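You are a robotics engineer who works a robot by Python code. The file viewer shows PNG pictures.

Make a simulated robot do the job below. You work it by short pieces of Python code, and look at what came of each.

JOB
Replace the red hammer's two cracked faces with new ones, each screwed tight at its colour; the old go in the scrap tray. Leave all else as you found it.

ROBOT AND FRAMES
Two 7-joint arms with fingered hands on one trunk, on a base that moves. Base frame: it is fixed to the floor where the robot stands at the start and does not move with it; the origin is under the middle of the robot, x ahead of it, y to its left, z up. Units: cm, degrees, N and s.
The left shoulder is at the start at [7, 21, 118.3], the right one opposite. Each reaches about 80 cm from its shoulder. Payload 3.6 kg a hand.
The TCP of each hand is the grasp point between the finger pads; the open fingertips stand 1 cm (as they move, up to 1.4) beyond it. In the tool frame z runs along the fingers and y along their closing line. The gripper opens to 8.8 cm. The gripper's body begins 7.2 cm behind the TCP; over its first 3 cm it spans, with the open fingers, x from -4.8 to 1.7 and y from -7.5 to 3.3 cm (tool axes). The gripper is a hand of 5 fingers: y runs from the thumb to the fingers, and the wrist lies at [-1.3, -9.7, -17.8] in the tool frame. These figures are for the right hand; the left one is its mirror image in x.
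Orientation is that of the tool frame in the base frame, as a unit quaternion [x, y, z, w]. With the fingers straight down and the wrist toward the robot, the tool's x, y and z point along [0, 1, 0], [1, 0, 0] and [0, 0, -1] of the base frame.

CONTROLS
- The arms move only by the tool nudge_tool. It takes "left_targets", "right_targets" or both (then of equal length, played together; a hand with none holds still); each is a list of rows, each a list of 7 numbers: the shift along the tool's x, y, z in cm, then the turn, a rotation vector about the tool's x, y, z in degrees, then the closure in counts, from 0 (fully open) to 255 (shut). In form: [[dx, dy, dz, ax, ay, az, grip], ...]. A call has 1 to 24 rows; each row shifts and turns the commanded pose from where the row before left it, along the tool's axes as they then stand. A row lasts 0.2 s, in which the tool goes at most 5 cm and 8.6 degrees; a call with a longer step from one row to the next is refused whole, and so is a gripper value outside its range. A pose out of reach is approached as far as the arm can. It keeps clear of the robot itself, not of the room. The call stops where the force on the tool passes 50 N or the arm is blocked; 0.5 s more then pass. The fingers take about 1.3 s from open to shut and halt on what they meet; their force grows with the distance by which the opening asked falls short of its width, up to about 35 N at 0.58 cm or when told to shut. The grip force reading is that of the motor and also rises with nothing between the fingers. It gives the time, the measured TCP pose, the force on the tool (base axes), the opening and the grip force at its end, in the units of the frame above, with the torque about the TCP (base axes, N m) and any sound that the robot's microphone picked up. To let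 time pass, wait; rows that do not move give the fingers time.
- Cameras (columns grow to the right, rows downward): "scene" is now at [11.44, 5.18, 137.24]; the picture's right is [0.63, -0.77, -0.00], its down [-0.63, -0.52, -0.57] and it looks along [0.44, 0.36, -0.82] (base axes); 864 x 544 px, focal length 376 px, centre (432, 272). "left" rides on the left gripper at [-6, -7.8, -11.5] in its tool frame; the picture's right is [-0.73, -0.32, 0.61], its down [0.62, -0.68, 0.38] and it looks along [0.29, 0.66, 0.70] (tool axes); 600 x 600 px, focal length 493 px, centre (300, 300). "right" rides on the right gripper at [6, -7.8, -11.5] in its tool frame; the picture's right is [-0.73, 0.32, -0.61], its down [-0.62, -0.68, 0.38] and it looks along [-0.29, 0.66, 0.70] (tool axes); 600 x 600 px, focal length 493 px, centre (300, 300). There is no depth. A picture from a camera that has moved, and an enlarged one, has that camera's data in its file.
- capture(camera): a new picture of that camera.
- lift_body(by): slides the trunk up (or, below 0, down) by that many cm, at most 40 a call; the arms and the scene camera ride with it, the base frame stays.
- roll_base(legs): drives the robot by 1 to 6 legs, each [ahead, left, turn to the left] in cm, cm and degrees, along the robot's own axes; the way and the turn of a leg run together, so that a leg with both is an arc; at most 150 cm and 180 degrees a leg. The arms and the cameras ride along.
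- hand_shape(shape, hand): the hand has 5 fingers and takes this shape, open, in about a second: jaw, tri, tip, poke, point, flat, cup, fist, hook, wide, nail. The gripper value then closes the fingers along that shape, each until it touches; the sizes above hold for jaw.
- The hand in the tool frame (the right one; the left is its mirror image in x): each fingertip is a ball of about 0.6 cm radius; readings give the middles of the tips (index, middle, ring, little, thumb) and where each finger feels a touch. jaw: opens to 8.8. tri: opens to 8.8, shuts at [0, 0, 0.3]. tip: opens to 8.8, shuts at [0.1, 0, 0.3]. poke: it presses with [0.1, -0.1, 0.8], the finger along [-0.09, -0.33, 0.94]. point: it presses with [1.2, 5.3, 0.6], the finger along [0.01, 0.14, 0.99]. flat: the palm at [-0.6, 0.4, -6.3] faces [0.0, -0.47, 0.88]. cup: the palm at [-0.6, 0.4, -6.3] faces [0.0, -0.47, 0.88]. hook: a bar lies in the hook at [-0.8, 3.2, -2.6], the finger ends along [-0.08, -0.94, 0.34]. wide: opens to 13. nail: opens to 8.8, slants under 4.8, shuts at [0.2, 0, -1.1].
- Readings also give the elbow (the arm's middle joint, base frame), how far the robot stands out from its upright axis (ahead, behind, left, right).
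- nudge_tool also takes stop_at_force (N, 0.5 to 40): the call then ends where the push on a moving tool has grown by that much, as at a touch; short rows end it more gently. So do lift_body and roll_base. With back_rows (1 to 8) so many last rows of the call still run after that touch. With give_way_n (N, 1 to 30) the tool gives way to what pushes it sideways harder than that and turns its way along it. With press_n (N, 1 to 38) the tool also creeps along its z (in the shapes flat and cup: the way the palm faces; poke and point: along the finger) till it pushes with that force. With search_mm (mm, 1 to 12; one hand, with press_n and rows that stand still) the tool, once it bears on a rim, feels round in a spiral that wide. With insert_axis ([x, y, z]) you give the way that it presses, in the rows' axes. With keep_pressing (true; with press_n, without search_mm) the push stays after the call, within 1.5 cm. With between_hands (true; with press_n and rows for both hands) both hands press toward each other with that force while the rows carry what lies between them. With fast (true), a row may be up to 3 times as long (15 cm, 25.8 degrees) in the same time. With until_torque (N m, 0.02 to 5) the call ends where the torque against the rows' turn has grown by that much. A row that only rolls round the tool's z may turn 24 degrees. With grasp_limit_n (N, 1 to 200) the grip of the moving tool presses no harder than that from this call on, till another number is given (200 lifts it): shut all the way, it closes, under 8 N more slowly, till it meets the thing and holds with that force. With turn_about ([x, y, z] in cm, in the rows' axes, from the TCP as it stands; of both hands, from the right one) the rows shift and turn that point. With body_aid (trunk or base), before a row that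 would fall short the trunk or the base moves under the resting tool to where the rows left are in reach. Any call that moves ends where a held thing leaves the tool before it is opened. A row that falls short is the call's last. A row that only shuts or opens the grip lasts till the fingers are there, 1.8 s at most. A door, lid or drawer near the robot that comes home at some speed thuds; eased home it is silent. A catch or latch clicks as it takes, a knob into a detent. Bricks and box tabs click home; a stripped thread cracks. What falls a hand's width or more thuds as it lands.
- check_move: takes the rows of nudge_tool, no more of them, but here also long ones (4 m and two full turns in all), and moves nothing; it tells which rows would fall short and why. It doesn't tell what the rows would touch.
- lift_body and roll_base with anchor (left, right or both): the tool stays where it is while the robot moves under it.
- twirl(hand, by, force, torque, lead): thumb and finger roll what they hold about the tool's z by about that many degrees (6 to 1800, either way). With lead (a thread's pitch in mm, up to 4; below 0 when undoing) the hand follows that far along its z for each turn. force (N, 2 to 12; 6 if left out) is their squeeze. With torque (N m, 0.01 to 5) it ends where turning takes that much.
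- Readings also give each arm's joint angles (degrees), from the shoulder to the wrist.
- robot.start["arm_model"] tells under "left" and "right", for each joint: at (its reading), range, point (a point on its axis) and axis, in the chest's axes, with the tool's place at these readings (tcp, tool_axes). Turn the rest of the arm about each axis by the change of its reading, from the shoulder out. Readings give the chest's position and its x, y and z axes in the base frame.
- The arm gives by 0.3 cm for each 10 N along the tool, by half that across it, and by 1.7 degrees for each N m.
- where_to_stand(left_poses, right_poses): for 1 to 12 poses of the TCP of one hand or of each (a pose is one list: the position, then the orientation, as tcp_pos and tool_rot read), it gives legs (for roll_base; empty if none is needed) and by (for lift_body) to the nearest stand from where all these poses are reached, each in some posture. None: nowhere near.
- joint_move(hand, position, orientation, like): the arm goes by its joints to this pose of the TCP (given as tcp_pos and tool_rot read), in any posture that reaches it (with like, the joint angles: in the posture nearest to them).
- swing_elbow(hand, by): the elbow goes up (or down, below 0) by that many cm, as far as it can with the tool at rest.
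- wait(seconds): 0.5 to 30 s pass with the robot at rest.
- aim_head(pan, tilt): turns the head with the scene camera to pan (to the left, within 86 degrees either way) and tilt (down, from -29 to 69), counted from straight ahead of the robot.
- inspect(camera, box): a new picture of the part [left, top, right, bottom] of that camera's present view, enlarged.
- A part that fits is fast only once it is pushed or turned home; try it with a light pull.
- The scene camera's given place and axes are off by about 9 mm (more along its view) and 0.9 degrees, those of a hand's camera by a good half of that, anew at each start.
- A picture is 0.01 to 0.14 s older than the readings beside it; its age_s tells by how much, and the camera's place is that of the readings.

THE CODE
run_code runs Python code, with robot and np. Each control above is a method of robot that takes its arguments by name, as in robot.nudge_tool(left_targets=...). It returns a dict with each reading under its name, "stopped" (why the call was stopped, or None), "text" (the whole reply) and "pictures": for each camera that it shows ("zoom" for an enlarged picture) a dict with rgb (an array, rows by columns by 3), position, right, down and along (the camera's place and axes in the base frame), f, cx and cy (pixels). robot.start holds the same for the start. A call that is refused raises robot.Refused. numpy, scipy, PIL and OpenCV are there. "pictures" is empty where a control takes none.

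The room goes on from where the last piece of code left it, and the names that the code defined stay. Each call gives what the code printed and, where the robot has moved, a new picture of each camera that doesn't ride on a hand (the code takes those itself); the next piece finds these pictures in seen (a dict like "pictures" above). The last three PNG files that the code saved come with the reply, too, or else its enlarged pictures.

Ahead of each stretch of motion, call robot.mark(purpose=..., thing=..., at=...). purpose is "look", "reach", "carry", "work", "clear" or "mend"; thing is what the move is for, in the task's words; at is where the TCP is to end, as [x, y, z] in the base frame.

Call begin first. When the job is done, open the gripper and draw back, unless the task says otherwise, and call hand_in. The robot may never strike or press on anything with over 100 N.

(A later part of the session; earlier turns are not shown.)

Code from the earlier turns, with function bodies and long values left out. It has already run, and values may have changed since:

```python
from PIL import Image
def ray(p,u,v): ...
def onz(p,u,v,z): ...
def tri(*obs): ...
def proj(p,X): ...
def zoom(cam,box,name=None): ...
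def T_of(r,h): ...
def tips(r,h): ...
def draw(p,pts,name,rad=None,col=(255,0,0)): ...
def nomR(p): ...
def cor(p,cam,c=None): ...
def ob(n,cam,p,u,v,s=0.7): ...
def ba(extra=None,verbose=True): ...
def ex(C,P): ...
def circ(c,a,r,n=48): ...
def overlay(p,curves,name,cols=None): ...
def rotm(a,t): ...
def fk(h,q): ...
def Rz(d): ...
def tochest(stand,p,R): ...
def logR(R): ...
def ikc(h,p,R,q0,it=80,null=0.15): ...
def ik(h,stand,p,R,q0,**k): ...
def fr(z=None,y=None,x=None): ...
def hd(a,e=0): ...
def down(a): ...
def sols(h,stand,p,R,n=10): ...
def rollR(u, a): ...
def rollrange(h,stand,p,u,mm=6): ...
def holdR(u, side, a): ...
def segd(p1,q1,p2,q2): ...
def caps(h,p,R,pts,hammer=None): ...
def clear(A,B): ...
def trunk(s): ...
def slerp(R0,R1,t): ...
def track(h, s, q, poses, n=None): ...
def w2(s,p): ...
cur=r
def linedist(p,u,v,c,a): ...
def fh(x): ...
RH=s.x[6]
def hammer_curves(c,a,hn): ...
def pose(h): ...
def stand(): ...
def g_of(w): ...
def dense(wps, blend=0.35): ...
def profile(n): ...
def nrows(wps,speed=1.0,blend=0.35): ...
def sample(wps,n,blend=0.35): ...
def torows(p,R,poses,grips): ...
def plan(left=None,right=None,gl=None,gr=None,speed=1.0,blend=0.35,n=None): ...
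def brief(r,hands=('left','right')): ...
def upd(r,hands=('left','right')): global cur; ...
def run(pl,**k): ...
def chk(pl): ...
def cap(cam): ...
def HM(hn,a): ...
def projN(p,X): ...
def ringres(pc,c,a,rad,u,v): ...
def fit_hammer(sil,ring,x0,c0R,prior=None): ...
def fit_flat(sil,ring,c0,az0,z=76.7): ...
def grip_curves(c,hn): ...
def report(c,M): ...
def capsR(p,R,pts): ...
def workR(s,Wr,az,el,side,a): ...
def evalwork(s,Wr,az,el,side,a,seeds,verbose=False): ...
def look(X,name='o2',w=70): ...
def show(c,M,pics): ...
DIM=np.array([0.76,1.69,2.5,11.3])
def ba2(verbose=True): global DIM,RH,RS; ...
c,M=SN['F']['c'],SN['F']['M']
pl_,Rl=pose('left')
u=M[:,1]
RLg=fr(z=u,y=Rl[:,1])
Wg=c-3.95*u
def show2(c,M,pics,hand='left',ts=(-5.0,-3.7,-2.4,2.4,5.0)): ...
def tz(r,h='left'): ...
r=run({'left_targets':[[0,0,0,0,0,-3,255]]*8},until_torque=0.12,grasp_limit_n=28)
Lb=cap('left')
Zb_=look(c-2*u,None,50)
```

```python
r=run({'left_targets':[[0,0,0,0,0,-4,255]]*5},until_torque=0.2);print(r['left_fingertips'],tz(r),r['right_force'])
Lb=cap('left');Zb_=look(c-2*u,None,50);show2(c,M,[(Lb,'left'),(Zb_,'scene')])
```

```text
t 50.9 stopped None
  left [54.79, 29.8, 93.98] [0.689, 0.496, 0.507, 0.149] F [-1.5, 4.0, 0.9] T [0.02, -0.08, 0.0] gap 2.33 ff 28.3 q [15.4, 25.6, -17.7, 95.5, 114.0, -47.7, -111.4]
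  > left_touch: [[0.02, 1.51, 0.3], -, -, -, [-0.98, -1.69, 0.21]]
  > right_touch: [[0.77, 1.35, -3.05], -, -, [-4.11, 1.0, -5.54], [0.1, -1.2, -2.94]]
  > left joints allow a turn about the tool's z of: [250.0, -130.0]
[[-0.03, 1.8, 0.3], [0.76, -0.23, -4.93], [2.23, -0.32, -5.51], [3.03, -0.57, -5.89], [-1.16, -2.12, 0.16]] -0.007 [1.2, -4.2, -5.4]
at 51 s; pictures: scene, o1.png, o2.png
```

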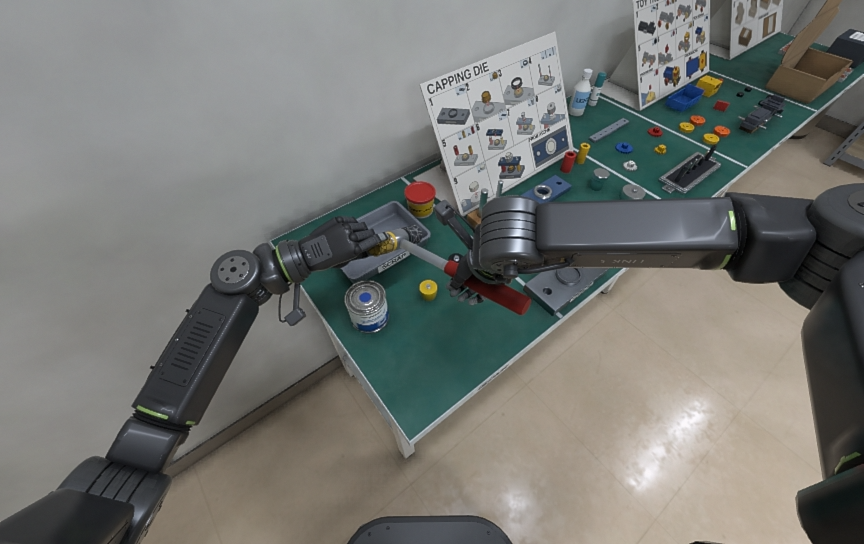

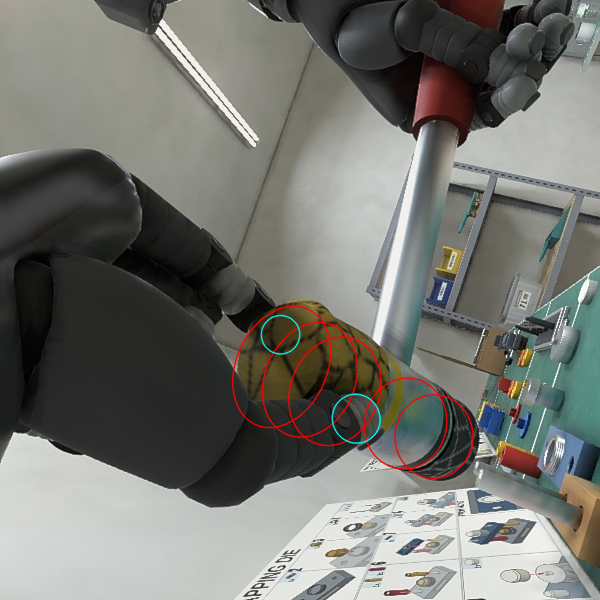

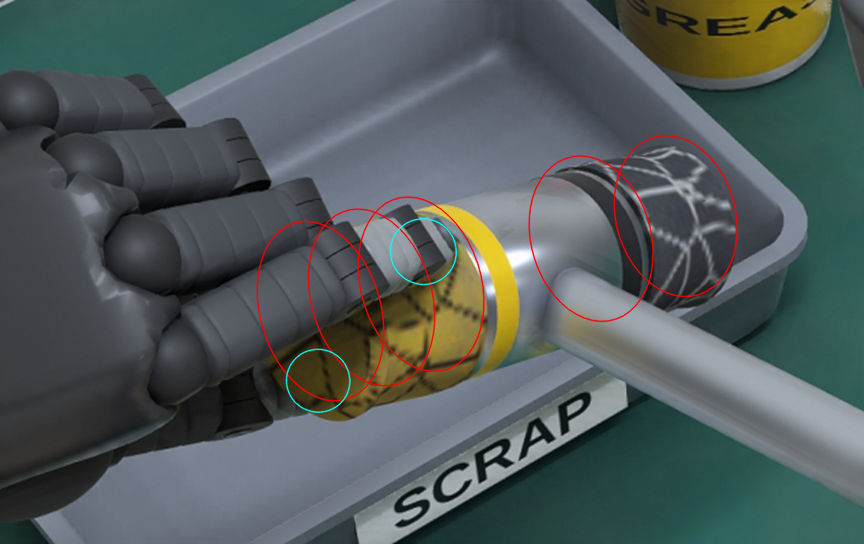

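```python
pA=pose('left')[0]
r=upd(robot.twirl(hand='left',by=-360,force=5,lead=-1.5));print(r['left_fingertips'],tz(r),pose('left')[1].T@(pose('left')[0]-pA))
Lb=cap('left');Zb_=look(c-2*u,None,50);show2(c,M,[(Lb,'left'),(Zb_,'scene')])
```

```text
t 90.9 stopped None
  left [54.5, 29.59, 93.96] [0.74, 0.415, 0.52, 0.093] F [0.0, -0.4, 0.2] T [0.0, 0.02, 0.01] gap 3.99 ff 0.1 q [18.6, 27.1, -18.8, 94.2, 111.7, -54.5, -117.8]
  right [62.22, 18.41, 90.76] [0.532, 0.794, -0.083, -0.281] F [-0.4, 0.1, -4.6] T [-0.2, -0.01, -0.01] gap 0.02 ff 34.8 q [83.0, 37.8, -99.8, 116.9, -123.3, 70.4, -45.1]
  > left_mean force: [-0.06, 0.01, 0.24]
  > right_mean force: [-0.17, 0.25, -5.02]
  > right_touch: [[0.78, 1.22, -3.07], -, -, -, [0.01, -1.23, -3.24]]
  > fingers rolled: -360.0
  > strokes: 4
[[0.02, 2.55, 0.43], [0.71, -0.3, -4.04], [2.09, -0.61, -4.69], [3.15, -0.74, -5.24], [-0.01, -2.83, 0.25]] 0.001 [-0.2  -0.03 -0.3 ]
at 91 s; pictures: scene, o1.png, o2.png
```

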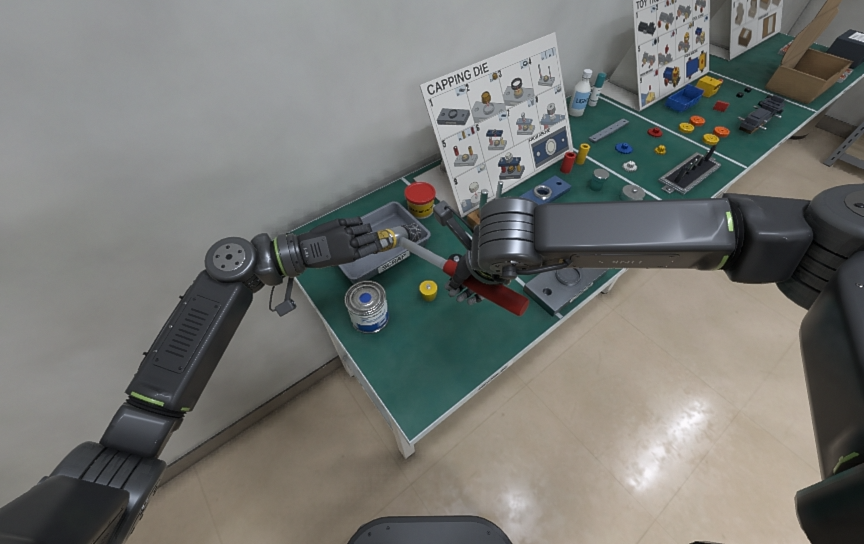

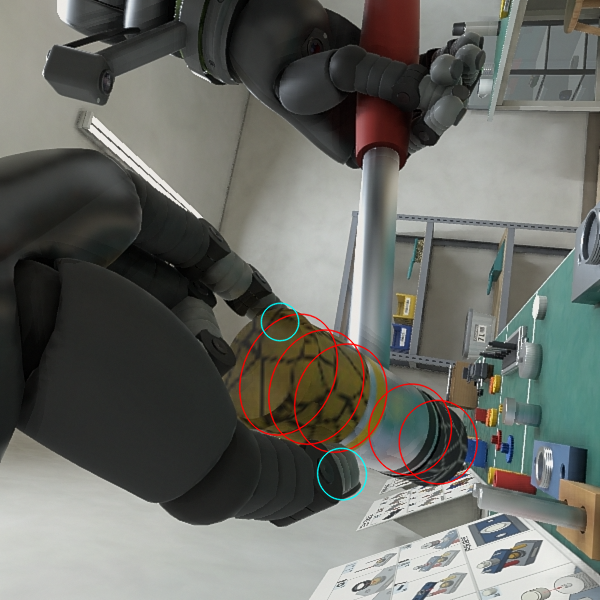

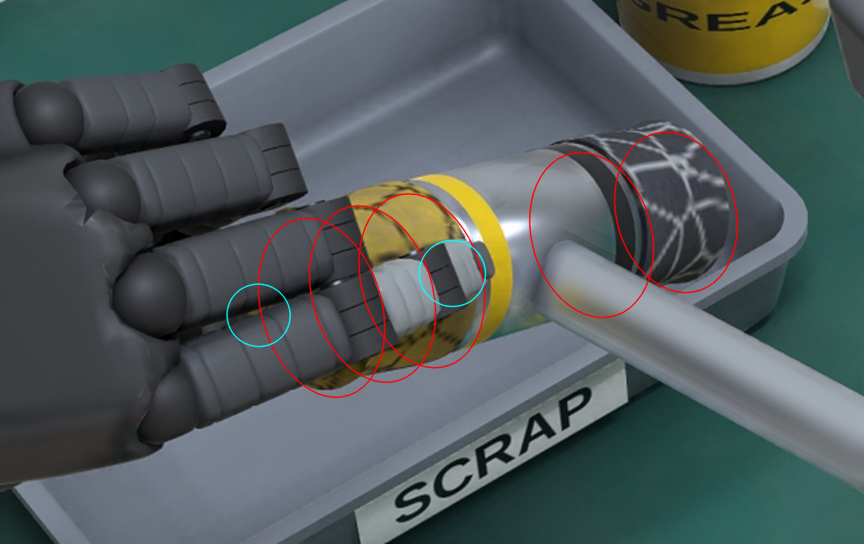

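```python
pA=pose('left')[0]
r=upd(robot.twirl(hand='left',by=-1440,force=5,lead=-1.5));print(r['left_fingertips'],tz(r),pose('left')[1].T@(pose('left')[0]-pA))
Lb=cap('left');Zb_=look(c-2*u,None,50);show2(c,M,[(Lb,'left'),(Zb_,'scene')])
```

```text
t 161.4 stopped None
  left [54.71, 29.55, 94.47] [0.782, 0.337, 0.523, 0.044] F [-0.2, -0.8, 0.0] T [0.0, 0.0, 0.0] gap 4.13 ff 0.0 q [26.9, 35.2, -30.4, 93.5, 117.6, -52.9, -125.1]
  right [62.23, 18.38, 90.76] [0.532, 0.794, -0.083, -0.281] F [-0.4, -0.3, -4.7] T [-0.23, -0.01, -0.04] gap 0.02 ff 35.1 q [82.9, 37.8, -99.8, 117.0, -123.4, 70.3, -45.1]
  > left_mean force: [0.13, -0.23, -0.33]
  > right_mean force: [-0.25, 0.33, -4.72]
  > right_touch: [[0.79, 1.1, -3.13], -, -, [-4.06, 1.0, -5.6], [0.04, -1.3, -3.21]]
  > fingers rolled: -366.0
  > strokes: 8
[[-0.06, 2.66, 0.36], [0.71, -0.3, -4.04], [2.09, -0.61, -4.69], [2.99, -0.69, -5.24], [-0.04, -2.7, 0.23]] 0.0 [ 0.43  0.35 -0.06]
at 161 s; pictures: scene, o1.png, o2.png
```

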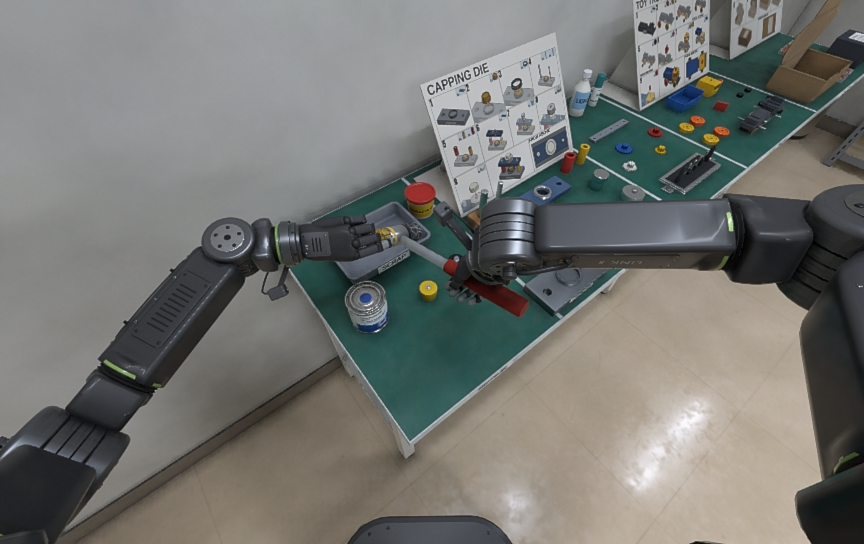

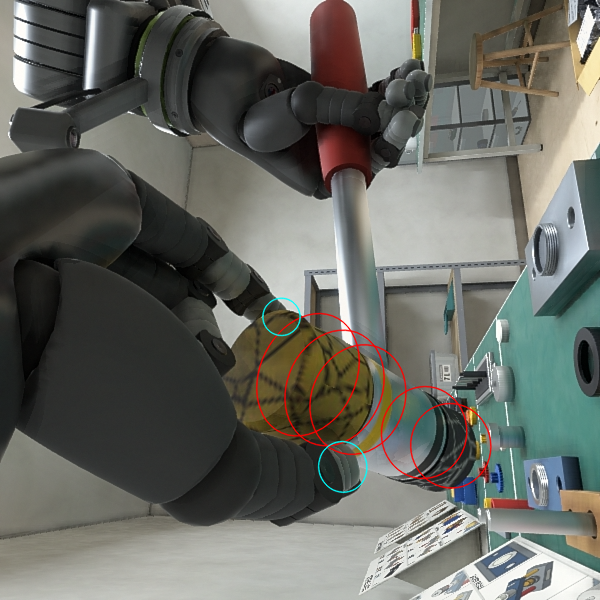

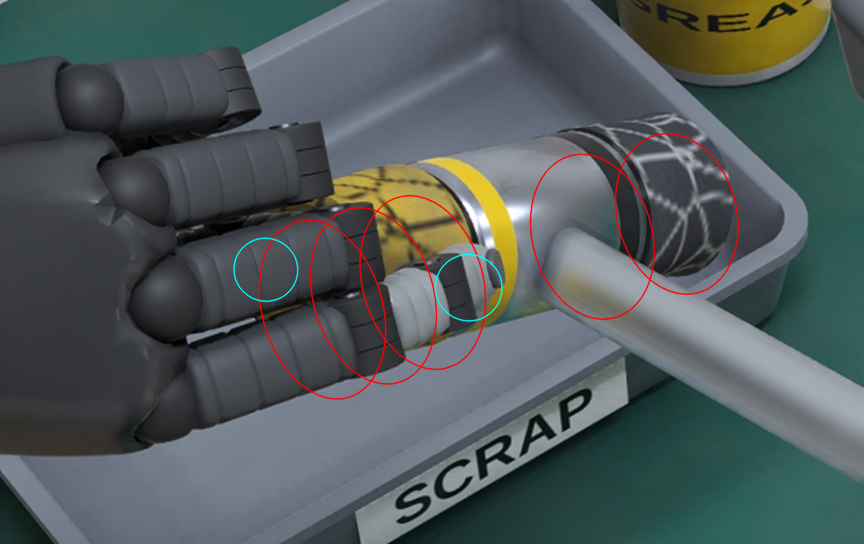

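```python
print(r['text']);print([k for k in r.keys()])
ZLb=zoom('left',[200,270,500,510],'o1')
Zb_=look(c-1*u,'o2',45)
Rb=cap('right');Image.fromarray(Rb['rgb']).save('o3.png')
```

```text
time: 161.4
left_tcp_pos: [54.71, 29.55, 94.47]
left_tool_rot: [0.782, 0.337, 0.523, 0.044]
left_force: [-0.2, -0.8, 0.0]
left_mean force: [0.13, -0.23, -0.33]
left_ft_torque: [0.0, 0.0, 0.0]
left_finger_gap: 4.13
left_finger_force: 0.0
left_shape: tip
left_fingertips: [[-0.06, 2.66, 0.36], [0.71, -0.3, -4.04], [2.09, -0.61, -4.69], [2.99, -0.69, -5.24], [-0.04, -2.7, 0.23]]
left_joint angles: [26.9, 35.2, -30.4, 93.5, 117.6, -52.9, -125.1]
left_elbow: [13.42, 13.39, 96.63]
right_tcp_pos: [62.23, 18.38, 90.76]
right_tool_rot: [0.532, 0.794, -0.083, -0.281]
right_force: [-0.4, -0.3, -4.7]
right_mean force: [-0.25, 0.33, -4.72]
right_ft_torque: [-0.23, -0.01, -0.04]
right_finger_gap: 0.02
right_finger_force: 35.1
right_shape: jaw
right_fingertips: [[0.52, -0.31, 0.1], [-0.84, -1.0, -0.47], [-2.2, -0.35, -0.18], [-3.52, -0.12, -1.06], [-0.23, 0.18, -0.18]]
right_touch: [[0.79, 1.1, -3.13], -, -, [-4.06, 1.0, -5.6], [0.04, -1.3, -3.21]]
right_joint angles: [82.9, 37.8, -99.8, 117.0, -123.4, 70.3, -45.1]
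right_elbow: [86.1, -9.05, 114.95]
trunk travel left (down, up): [-72.2, 21.8]
robot x, y, heading: [37.82, -22.16, 63.8]
stands out: [56.4, 26.7, 45.3, 44.1]
chest position: [37.77, -21.6, 118.57]
chest axes: [[0.4393, 0.8983, -0.0034], [-0.8983, 0.4393, -0.0002], [0.0013, 0.0031, 1.0]]
head pan, tilt: [-0.1, 52.9]
fingers rolled: -366.0
strokes: 8
['stopped', 'text', 'time', 'left_tcp_pos', 'left_tool_rot', 'left_force', 'left_mean force', 'left_ft_torque', 'left_finger_gap', 'left_finger_force', 'left_shape', 'left_fingertips', 'left_joint angles', 'left_elbow', 'right_tcp_pos', 'right_tool_rot', 'right_force', 'right_mean force', 'right_ft_torque', 'right_finger_gap', 'right_finger_force', 'right_shape', 'right_fingertips', 'right_touch', 'right_joint angles', 'right_elbow', 'trunk travel left (down, up)', 'robot x, y, heading', 'stands out', 'chest position', 'chest axes', 'head pan, tilt', 'fingers rolled', 'strokes', 'pictures']
at 161 s; pictures: o1.png, o2.png, o3.png
```

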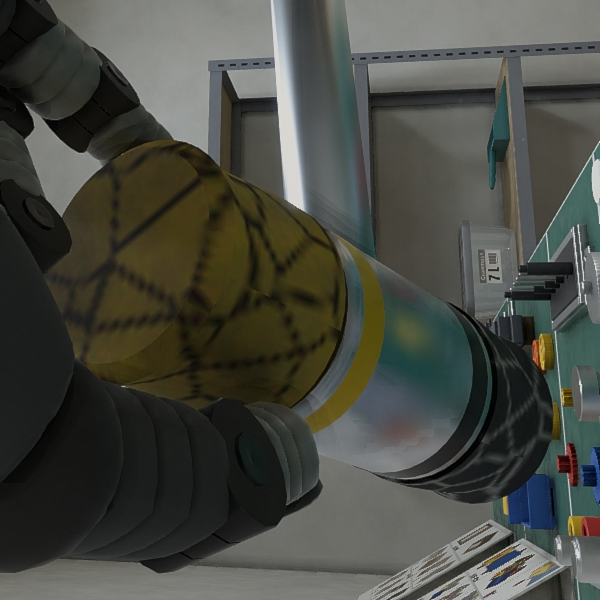

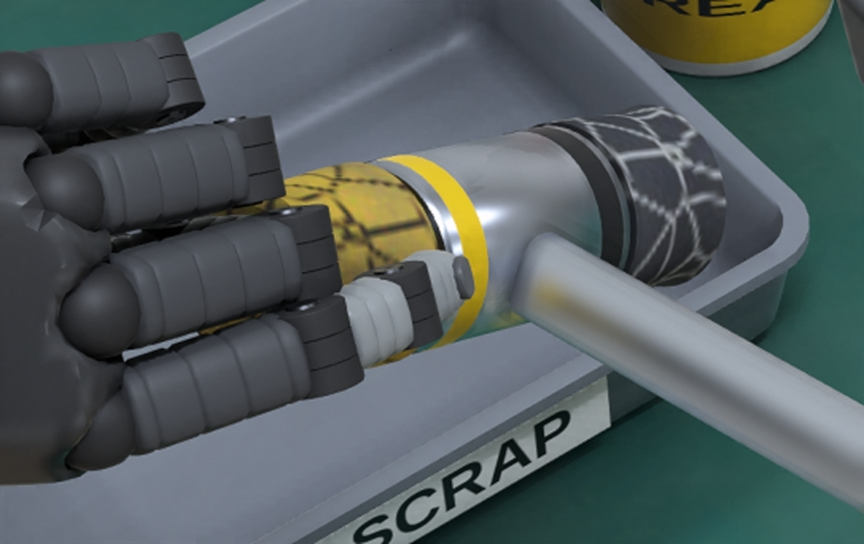

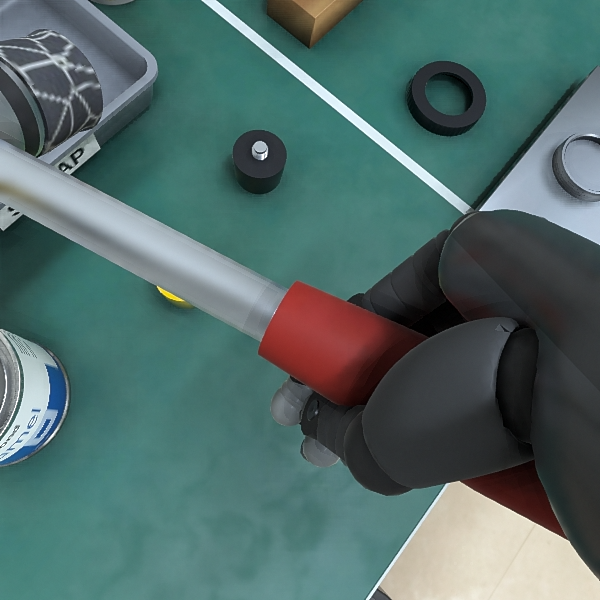

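```python
HL=2.36
sil=[(ZLb,'left','s',272,10),(ZLb,'left','s',346,10),(ZLb,'left','s',285,190),(ZLb,'left','s',372,235),(ZLb,'left','h',375,258),(ZLb,'left','h',450,305),(ZLb,'left','h',325,458),(ZLb,'left','h',385,475),
 (Zb_,'scene','h',400,155),(Zb_,'scene','h',520,131),(Zb_,'scene','h',450,345),(Zb_,'scene','h',510,326),(Zb_,'scene','s',600,257),(Zb_,'scene','s',860,391),(Zb_,'scene','s',560,341),(Zb_,'scene','s',860,508),
 (Rb,'right','s',50,164),(Rb,'right','s',285,288),(Rb,'right','s',5,204),(Rb,'right','s',258,341)]
ring=[(Zb_,'scene','h',HL,RH,633,215),(ZLb,'left','h',HL,RH,492,390),(Rb,'right','h',HL,RH,46,130),(Rb,'right','s',DIM[3],1.1,275,315)]
c0,M0=c,M
c,M=fit_hammer(sil,ring,c,M);report(c,M);print(c-c0)
pl_,Rl=pose('left');print('head in L',Rl.T@(c-pl_),Rl.T@M[:,1], 'axis at TCP',Rl.T@(c-4.2*M[:,1]-pl_))
show2(c,M,[(ZLb,'left'),(Zb_,'scene')],ts=(-5.2,-2.6,-HL,HL,5.0))
```

```text
res [-0.05  0.05 -0.01 -0.02  0.01  0.01 -0.   -0.04  0.01 -0.03  0.01 -0.03
  0.02  0.16  0.05 -0.    0.   -0.04  0.01  0.04  0.02 -0.05 -0.02  0.06]
head [58.19 30.93 92.68] in tool [13.    1.21  2.67] | handle [ 0.39 -0.91  0.1 ] in tool [-0.89 -0.11 -0.44] | axis [ 0.83  0.31 -0.46] in tool [-0.12  0.99 -0.02]
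[0.   0.09 0.66]
head in L [ 0.17 -0.14  4.14] [ 0.01 -0.03  1.  ] axis at TCP [ 0.14 -0.02 -0.06]
at 161 s; pictures: o1.png, o2.png
```

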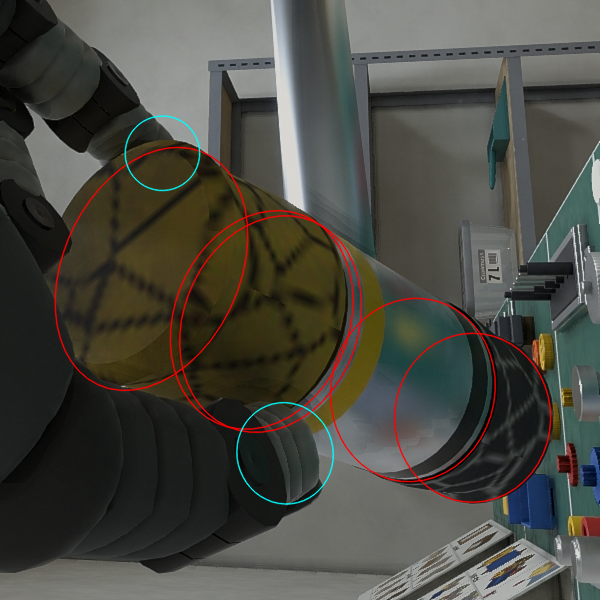

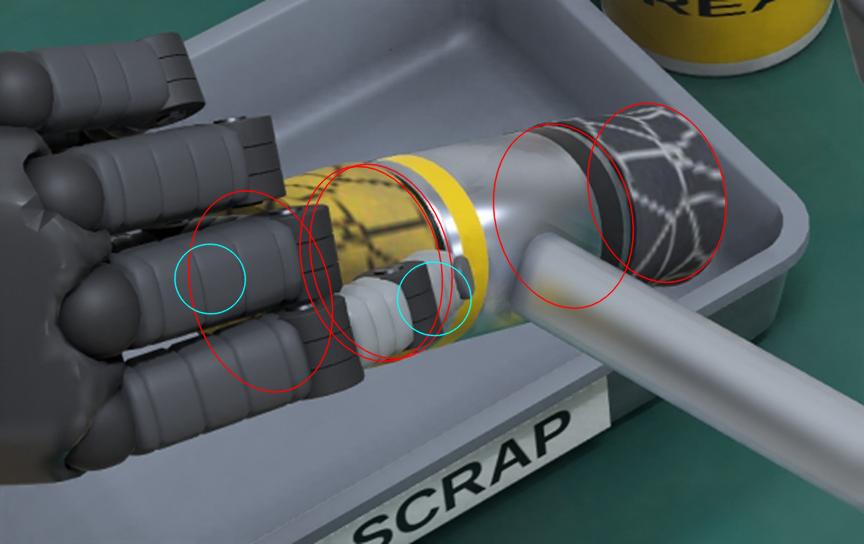

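```python
u=M[:,1];pl_,Rl=pose('left')
Rref=rollR(u,0);roll_now=lambda:np.degrees(logR(Rref.T@pose('left')[1]))[2]
print('roll',roll_now())
def rollrows(a,g,step=22):
    n=1
    while np.diff(np.r_[0,profile(n)]).max()*abs(a)>step:n+=1
    return [[0,0,0,0,0,float(round(d*a,3)),g] for d in np.diff(np.r_[0,profile(n)])]
for a in(120,-110):
    print(robot.check_move(left_targets=rollrows(a,120))['text'])
q=np.array(cur['left_joint angles']);pR_,RR_=pose('right');CR=capsR(pR_,RR_,ik('right',stand(),pR_,RR_,cur['right_joint angles'],null=0)[3])
for sg in(1,-1):
  q=np.array(cur['left_joint angles'])
  for a in range(0,150,20):
    RL=Rl@Rz(sg*a);q,e,m,pts=ik('left',stand(),pl_,RL,q);CL=caps('left',pl_,RL,pts);print(sg*a,q.round(),round(m),clear(CL,CR),'cam',CL['cam'][0].round(),'elbow',pts[3].round())
```

```text
roll 62.75504148449684
every row is in reach
left fingertips at the last pose, as now bent (base frame): [[53.9, 29.3, 92.0], [51.7, 27.7, 96.6], [51.7, 26.2, 97.1], [51.6, 25.3, 97.4], [56.1, 29.9, 96.9]]
every row is in reach
left fingertips at the last pose, as now bent (base frame): [[55.2, 31.8, 96.0], [51.0, 28.5, 95.7], [49.6, 28.8, 94.9], [48.7, 29.0, 94.5], [54.8, 27.4, 92.9]]
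0 [  23.   30.  -22.   93.  110.  -59. -122.] 22 (np.float64(12.568924110524438), 'hand', 'cam') cam [40. 29. 92.] elbow [15. 12. 95.]
20 [  32.   35.  -32.   92.  109.  -62. -133.] 19 (np.float64(11.93116802699835), 'hand', 'cam') cam [40. 32. 93.] elbow [14. 15. 98.]
40 [  42.   40.  -45.   94.  107.  -63. -142.] 18 (np.float64(11.17117910686838), 'hand', 'cam') cam [40. 34. 96.] elbow [ 14.  18. 102.]
60 [  54.   44.  -59.   97.  102.  -61. -148.] 20 (np.float64(10.370716307143056), 'hand', 'cam') cam [41. 35. 99.] elbow [ 13.  20. 106.]
80 [  67.   46.  -75.  101.   95.  -58. -153.] 19 (np.float64(9.627442015043194), 'hand', 'cam') cam [ 43.  36. 102.] elbow [ 14.  22. 110.]
100 [  80.   46.  -91.  106.   85.  -55. -154.] 18 (np.float64(9.045057177170662), 'hand', 'cam') cam [ 45.  35. 105.] elbow [ 14.  23. 114.]
120 [  91.   43. -105.  111.   71.  -53. -152.] 20 (np.float64(8.6100065733852), 'hand', 'cam') cam [ 47.  33. 107.] elbow [ 16.  24. 118.]
140 [  98.   39. -116.  116.   55.  -54. -148.] 24 (np.float64(8.138794555459656), 'hand', 'cam') cam [ 48.  30. 108.] elbow [ 18.  24. 121.]
0 [  23.   30.  -22.   93.  110.  -59. -122.] 22 (np.float64(12.568924110524438), 'hand', 'cam') cam [40. 29. 92.] elbow [15. 12. 95.]
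-20 [  16.   22.  -13.   95.  108.  -55. -110.] 26 (np.float64(12.813492966600712), 'hand', 'handle') cam [41. 26. 91.] elbow [17.  8. 92.]
-40 [  9.  16.  -8.  99. 105. -47. -96.] 34 (np.float64(12.660336610356275), 'hand', 'handle') cam [42. 22. 91.] elbow [18.  4. 90.]
-60 [  4.  13.  -8. 103. 101. -35. -80.] 36 (np.float64(12.369130531065494), 'hand', 'handle') cam [43. 20. 92.] elbow [18.  1. 89.]
-80 [  2.  18. -15. 108.  87. -15. -50.] 36 (np.float64(11.969281662342357), 'hand', 'handle') cam [45. 18. 95.] elbow [16.  1. 89.]
-100 [ -2.  12. -14. 113.  30. -16.  16.] 31 (np.float64(10.981726126348804), 'cam', 'cam') cam [47. 17. 97.] elbow [18. -2. 88.]
-120 [ -1.  12. -19. 118.  -9. -29.  69.] 26 (np.float64(8.192501062612141), 'cam', 'cam') cam [ 48.  17. 101.] elbow [18. -2. 88.]
-140 [  2.  10. -22. 121. -15. -47.  89.] 23 (np.float64(6.147923426897211), 'cam', 'cam') cam [ 50.  18. 103.] elbow [20. -1. 88.]
at 161 s; pictures: scene
```

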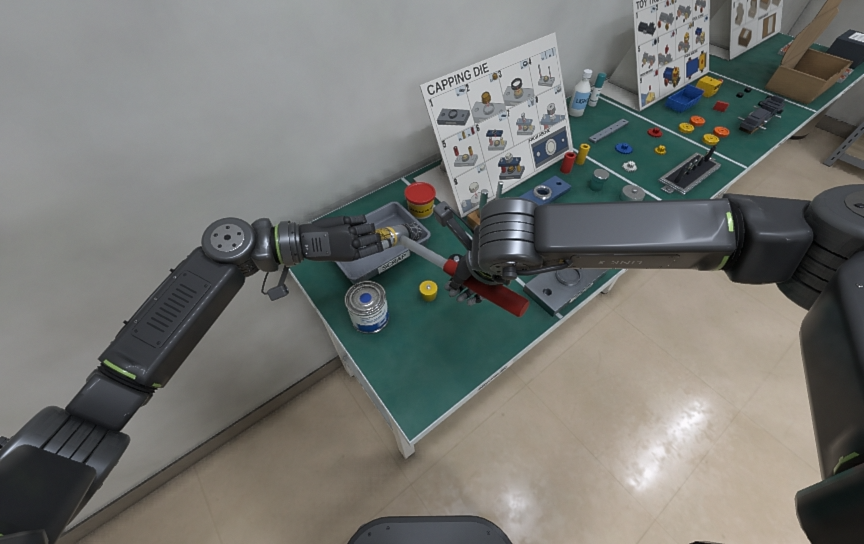

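```python
def axial(r,h='left'):
    p_,R_=T_of(r,h);F=np.array(r.get(h+'_mean force',r[h+'_force']));return (R_.T@F).round(2)
def windto(W,u,roll,g):
    # centre on the axis, then roll about it
    p_,R_=pose('left');Rc=fr(z=u,y=R_[:,1]);a=roll-np.degrees(logR(Rref.T@Rc))[2];a=(a+180)%360-180 if abs(a)>300 else a
    return torows(p_,R_,[(W,Rc)],[g])+rollrows(a,g)
def unstroke(W,u,hi=163,span=180,F=8):
    r=run({'left_targets':windto(W,u,hi,g_of(4.7))})
    Rc=pose('left')
    print('   off axis',Rc[1].T@(W-Rc[0]),Rc[1].T@u)
    r=run({'left_targets':[[0,0,0,0,0,0,255]]+rollrows(-span,255,16)+[[0,0,-0.2,0,0,0,255],[0,0,-0.15,0,0,0,255]]+[[0,0,0,0,0,0,255]]*3},grasp_limit_n=F)
    print('   tips',r['left_fingertips'][0],r['left_fingertips'][4],'F tool',axial(r),'tz',tz(r));return r
Wg=c-4.25*u
r=unstroke(Wg,u)
Lb=cap('left');Zb_=look(c-1*u,None,45);show2(c,M,[(Lb,'left'),(Zb_,'scene')],ts=(-HL,HL,5.0))
```

```text
t 163.6 stopped None
  left [54.57, 29.46, 94.76] [0.765, -0.379, 0.358, -0.38] F [0.0, -0.7, -0.1] T [-0.01, -0.04, 0.01] gap 4.69 ff 0.1 q [63.3, 43.0, -69.0, 107.4, 74.6, -68.8, -152.9]
  > right_touch: [[0.82, 1.09, -3.06], -, -, -, [0.1, -1.29, -3.32]]
  > left joints allow a turn about the tool's z of: [120.0, -260.0]
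   off axis [-0.13  0.03  0.17] [-0. -0.  1.]
t 168.5 stopped None
  left [54.41, 29.44, 94.78] [0.378, 0.765, 0.38, 0.357] F [1.7, 0.1, -0.8] T [0.0, -0.01, -0.02] gap 2.91 ff 8.0 q [6.9, 31.1, -28.7, 110.4, 144.4, 1.9, -98.6]
  > left_mean force: [1.15, -0.41, -0.7]
  > left_touch: [[-0.02, 1.67, 0.29], -, -, -, [-0.23, -1.69, 0.22]]
  > right_mean force: [-1.38, 0.31, -4.38]
  > right_touch: [[0.81, 1.07, -3.25], -, -, [-4.02, 0.83, -5.66], [0.06, -1.31, -3.35]]
  > left joints allow a turn about the tool's z of: [300.0, -100.0]
   tips [-0.02, 2.03, 0.26] [-0.16, -2.21, 0.23] F tool [-0.7  -0.42  1.15] tz 0.006
at 169 s; pictures: scene, o1.png, o2.png
```

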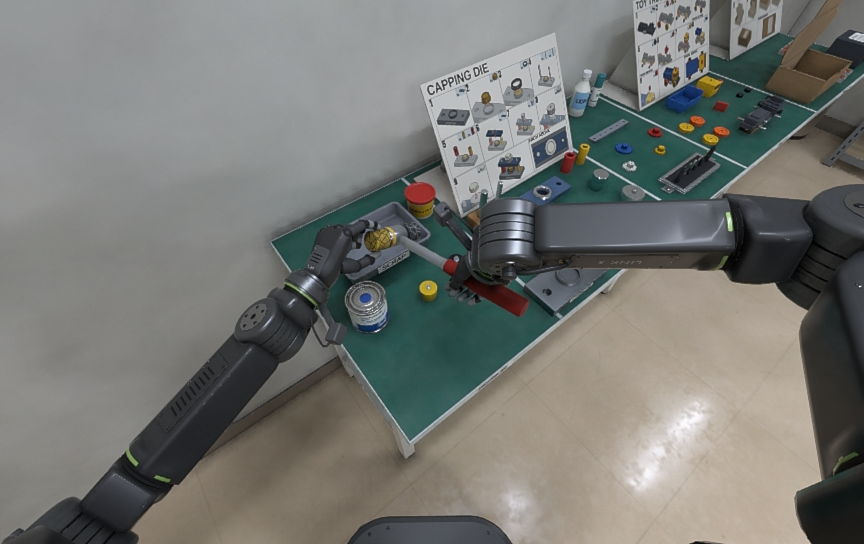

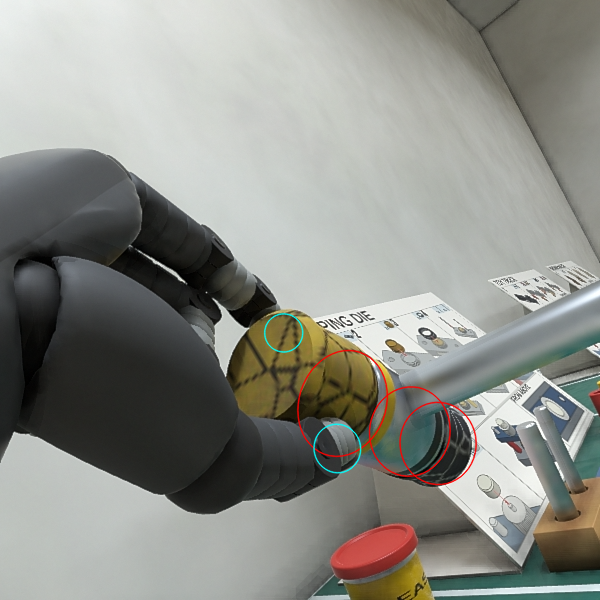

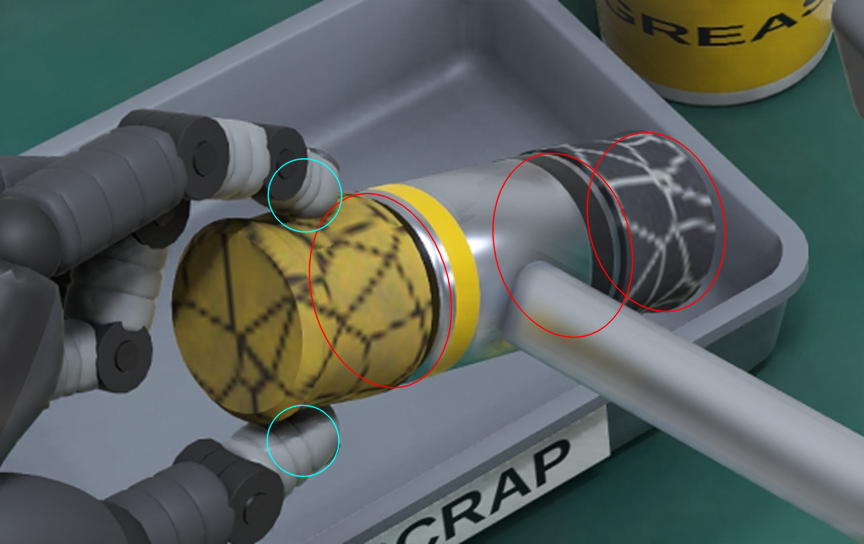

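```python
for k in range(2):
    Wg=Wg-0.075*u
    r=unstroke(Wg,u)
    if r['stopped'] or axial(r)[2]<0.8:break
Lb=cap('left');Zb_=look(c-1*u,None,45);show2(c,M,[(Lb,'left'),(Zb_,'scene')],ts=(-HL,HL,5.0))
```

```text
t 171.2 stopped None
  left [54.56, 29.63, 94.7] [0.764, -0.378, 0.359, -0.379] F [-0.3, 0.0, -0.5] T [-0.02, 0.01, 0.03] gap 4.69 ff 0.0 q [63.3, 43.4, -69.2, 107.4, 75.0, -68.3, -153.4]
  > right_touch: [[0.81, 1.07, -3.28], -, -, -, [0.14, -1.4, -3.28]]
  > left joints allow a turn about the tool's z of: [120.0, -260.0]
   off axis [0.04 0.05 0.03] [-0.  0.  1.]
t 176.1 stopped None
  left [54.36, 29.42, 94.84] [0.374, 0.766, 0.379, 0.361] F [2.9, -3.2, 0.1] T [0.03, 0.0, -0.03] gap 2.88 ff 8.1 q [6.6, 31.1, -28.4, 110.7, 144.4, 2.1, -98.2]
  > left_mean force: [3.85, -2.65, -0.21]
  > left_touch: [[0.02, 1.6, 0.38], -, -, -, [-0.12, -1.79, 0.26]]
  > right_mean force: [-3.43, 2.82, -5.09]
  > right_touch: [[0.82, 1.1, -3.21], -, -, -, [0.02, -1.42, -3.34]]
  > left joints allow a turn about the tool's z of: [300.0, -100.0]
   tips [-0.1, 1.95, 0.27] [-0.1, -2.09, 0.23] F tool [-3.96 -0.18  2.49] tz 0.039
t 178.9 stopped None
  left [54.36, 29.83, 94.71] [0.765, -0.38, 0.356, -0.379] F [-0.3, 0.3, -1.1] T [0.01, 0.0, 0.0] gap 4.81 ff 0.1 q [64.1, 43.6, -70.2, 107.3, 75.4, -68.0, -153.4]
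  > right_touch: [[0.77, 1.06, -3.14], -, -, -, [0.05, -1.33, -3.21]]
  > left joints allow a turn about the tool's z of: [120.0, -260.0]
   off axis [0.29 0.08 0.06] [-0. -0.  1.]
t 184.1 stopped None
  left [54.34, 29.52, 94.83] [0.38, 0.765, 0.376, 0.358] F [4.9, -3.7, 0.7] T [-0.03, 0.05, -0.03] gap 2.93 ff 7.9 q [7.1, 31.9, -29.0, 110.5, 143.5, 1.9, -96.8]
  > left_mean force: [4.26, -3.79, 0.54]
  > left_touch: [[-0.2, 1.51, 0.3], -, -, -, [-0.15, -1.84, 0.19]]
  > right_mean force: [-4.29, 4.25, -5.51]
  > right_touch: [[0.84, 1.15, -3.23], -, -, -, [0.05, -1.34, -3.41]]
  > left joints allow a turn about the tool's z of: [300.0, -90.0]
   tips [-0.07, 1.9, 0.34] [-0.28, -2.23, 0.24] F tool [-5.3   0.17  2.15] tz 0.004
at 184 s; pictures: scene, o1.png, o2.png
```

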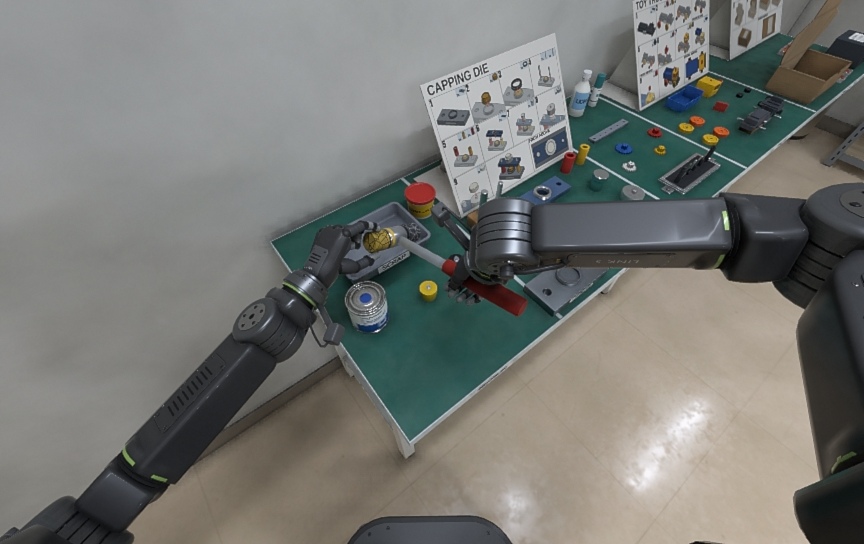

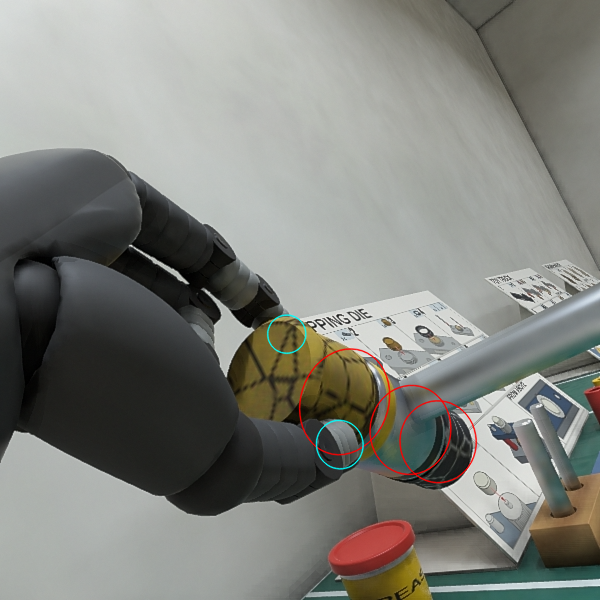

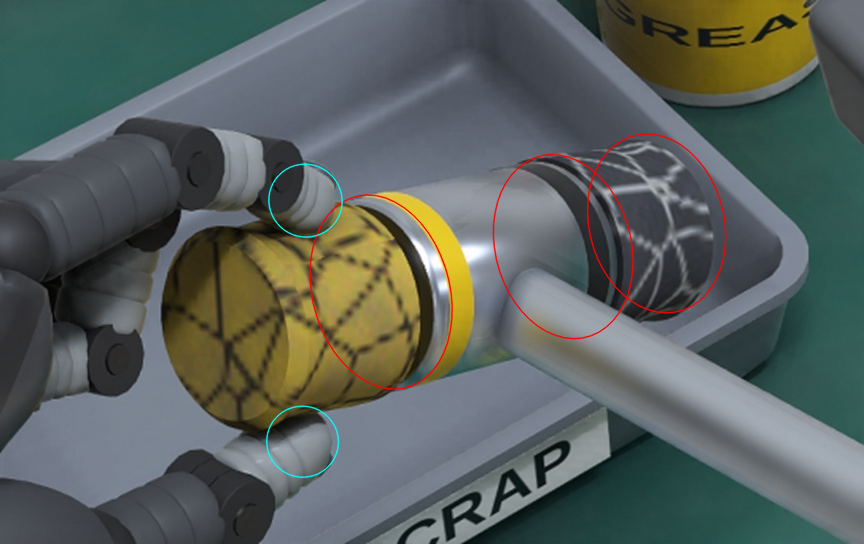

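```python
def unstroke2(corr=(0,0),span=180,F=8,back=0.275):
    g=g_of(4.7)
    r=run({'left_targets':[[corr[0],corr[1],back,0,0,0,g]]+rollrows(span,g)})
    Rc=pose('left');print('   off axis',Rc[1].T@(Wg-Rc[0]))
    r=run({'left_targets':[[0,0,0,0,0,0,255]]+rollrows(-span,255,16)+[[0,0,-0.2,0,0,0,255],[0,0,-0.15,0,0,0,255]]+[[0,0,0,0,0,0,255]]*3},grasp_limit_n=F)
    print('   tips',r['left_fingertips'][0],r['left_fingertips'][4],'F tool',axial(r),'tz',tz(r));return r
Wg=Wg-0.075*u
r=unstroke2(corr=(-0.22,0))
Lb=cap('left');Zb_=look(c-1*u,None,45);show2(c,M,[(Lb,'left'),(Zb_,'scene')],ts=(-HL,HL,5.0))
```

```text
t 186.9 stopped None
  left [54.48, 29.55, 94.84] [0.765, -0.381, 0.355, -0.378] F [-0.3, 0.1, 0.7] T [0.02, -0.02, -0.01] gap 4.64 ff 0.0 q [63.3, 43.2, -69.0, 107.9, 74.7, -69.3, -152.8]
  > right_touch: [[0.79, 1.09, -3.14], -, -, -, [0.07, -1.32, -3.24]]
  > left joints allow a turn about the tool's z of: [120.0, -260.0]
   off axis [-0.03  0.11  0.03]
t 191.8 stopped None
  left [54.17, 29.38, 95.04] [0.381, 0.766, 0.378, 0.354] F [2.3, 1.6, 1.6] T [0.02, 0.02, 0.0] gap 2.76 ff 8.3 q [7.3, 32.7, -29.6, 111.4, 143.4, 3.0, -96.7]
  > left_mean force: [0.85, 1.36, 1.51]
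  > left_touch: [[-0.11, 1.51, 0.3], -, -, -, [-0.13, -2.01, 0.33]]
  > right_mean force: [-0.97, -1.45, -6.01]
  > right_touch: [[0.79, 1.12, -3.1], -, -, -, [0.1, -1.42, -3.41]]
  > left joints allow a turn about the tool's z of: [300.0, -100.0]
   tips [-0.05, 1.77, 0.29] [0.04, -2.41, 0.39] F tool [0.38 2.13 0.43] tz 0.023
at 192 s; pictures: scene, o1.png, o2.png
```

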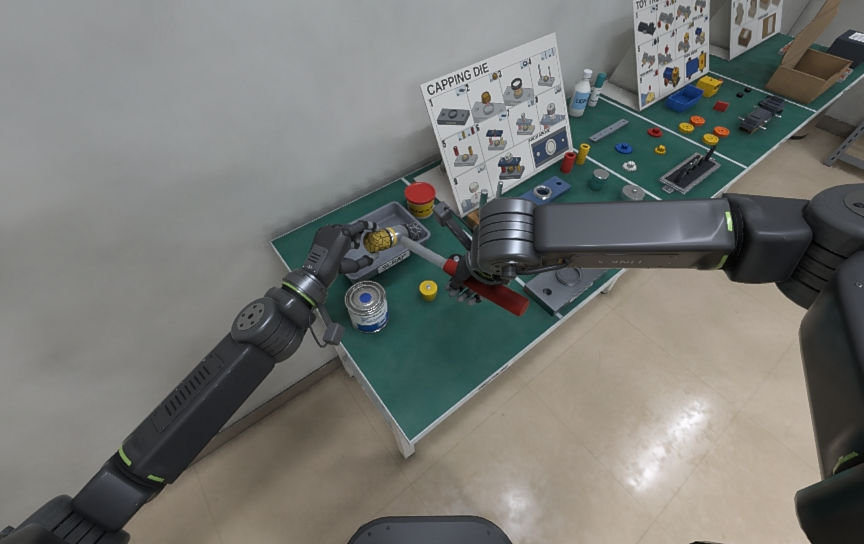

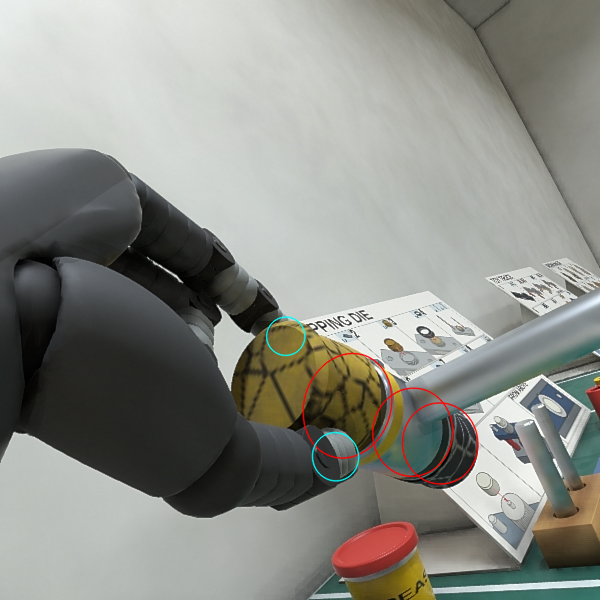

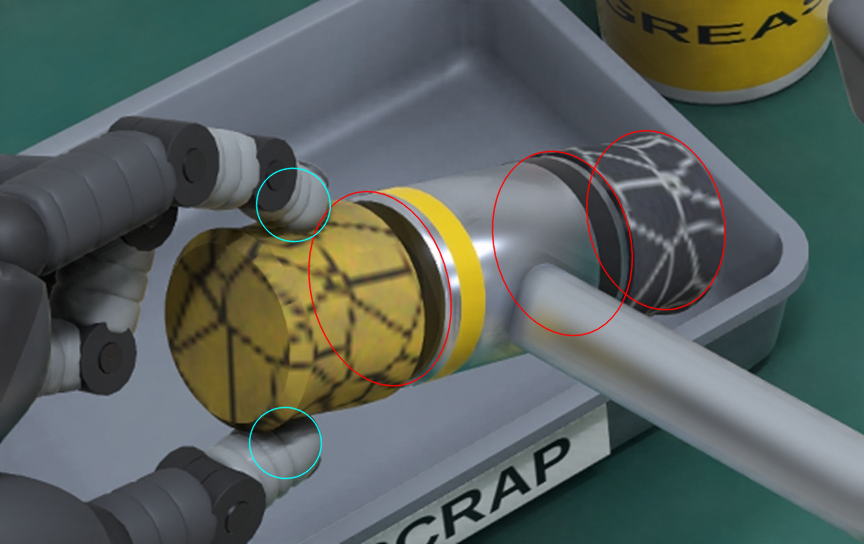

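```python
r=run({'left_targets':[[0,0,-0.25,0,0,0,255]]*2+[[0,0,-0.5,0,0,0,255]]*3},stop_at_force=3);print(axial(r),r['left_fingertips'])
Lb=cap('left');Zb_=look(c-2*u,None,45);show2(c,M,[(Lb,'left'),(Zb_,'scene')],ts=(-HL,HL,5.0))
```

```text
t 193.4 stopped None
  left [52.53, 28.64, 95.88] [0.382, 0.766, 0.378, 0.354] F [0.3, 0.5, -0.6] T [-0.03, 0.0, 0.03] gap 2.83 ff 8.3 q [5.0, 36.0, -28.2, 115.4, 143.7, 4.0, -95.2]
  > left_touch: [[0.02, 1.34, 0.27], -, -, -, [-0.11, -2.18, 0.32]]
  > right_touch: [[0.82, 1.11, -3.23], -, -, -, [0.13, -1.26, -3.29]]
  > left joints allow a turn about the tool's z of: [280.0, -70.0]
[ 0.44 -0.2   0.68] [[0.0, 1.71, 0.33], [0.69, -0.13, -5.07], [2.11, -0.43, -5.5], [3.12, -0.43, -5.89], [0.03, -2.53, 0.27]]
at 193 s; pictures: scene, o1.png, o2.png
```

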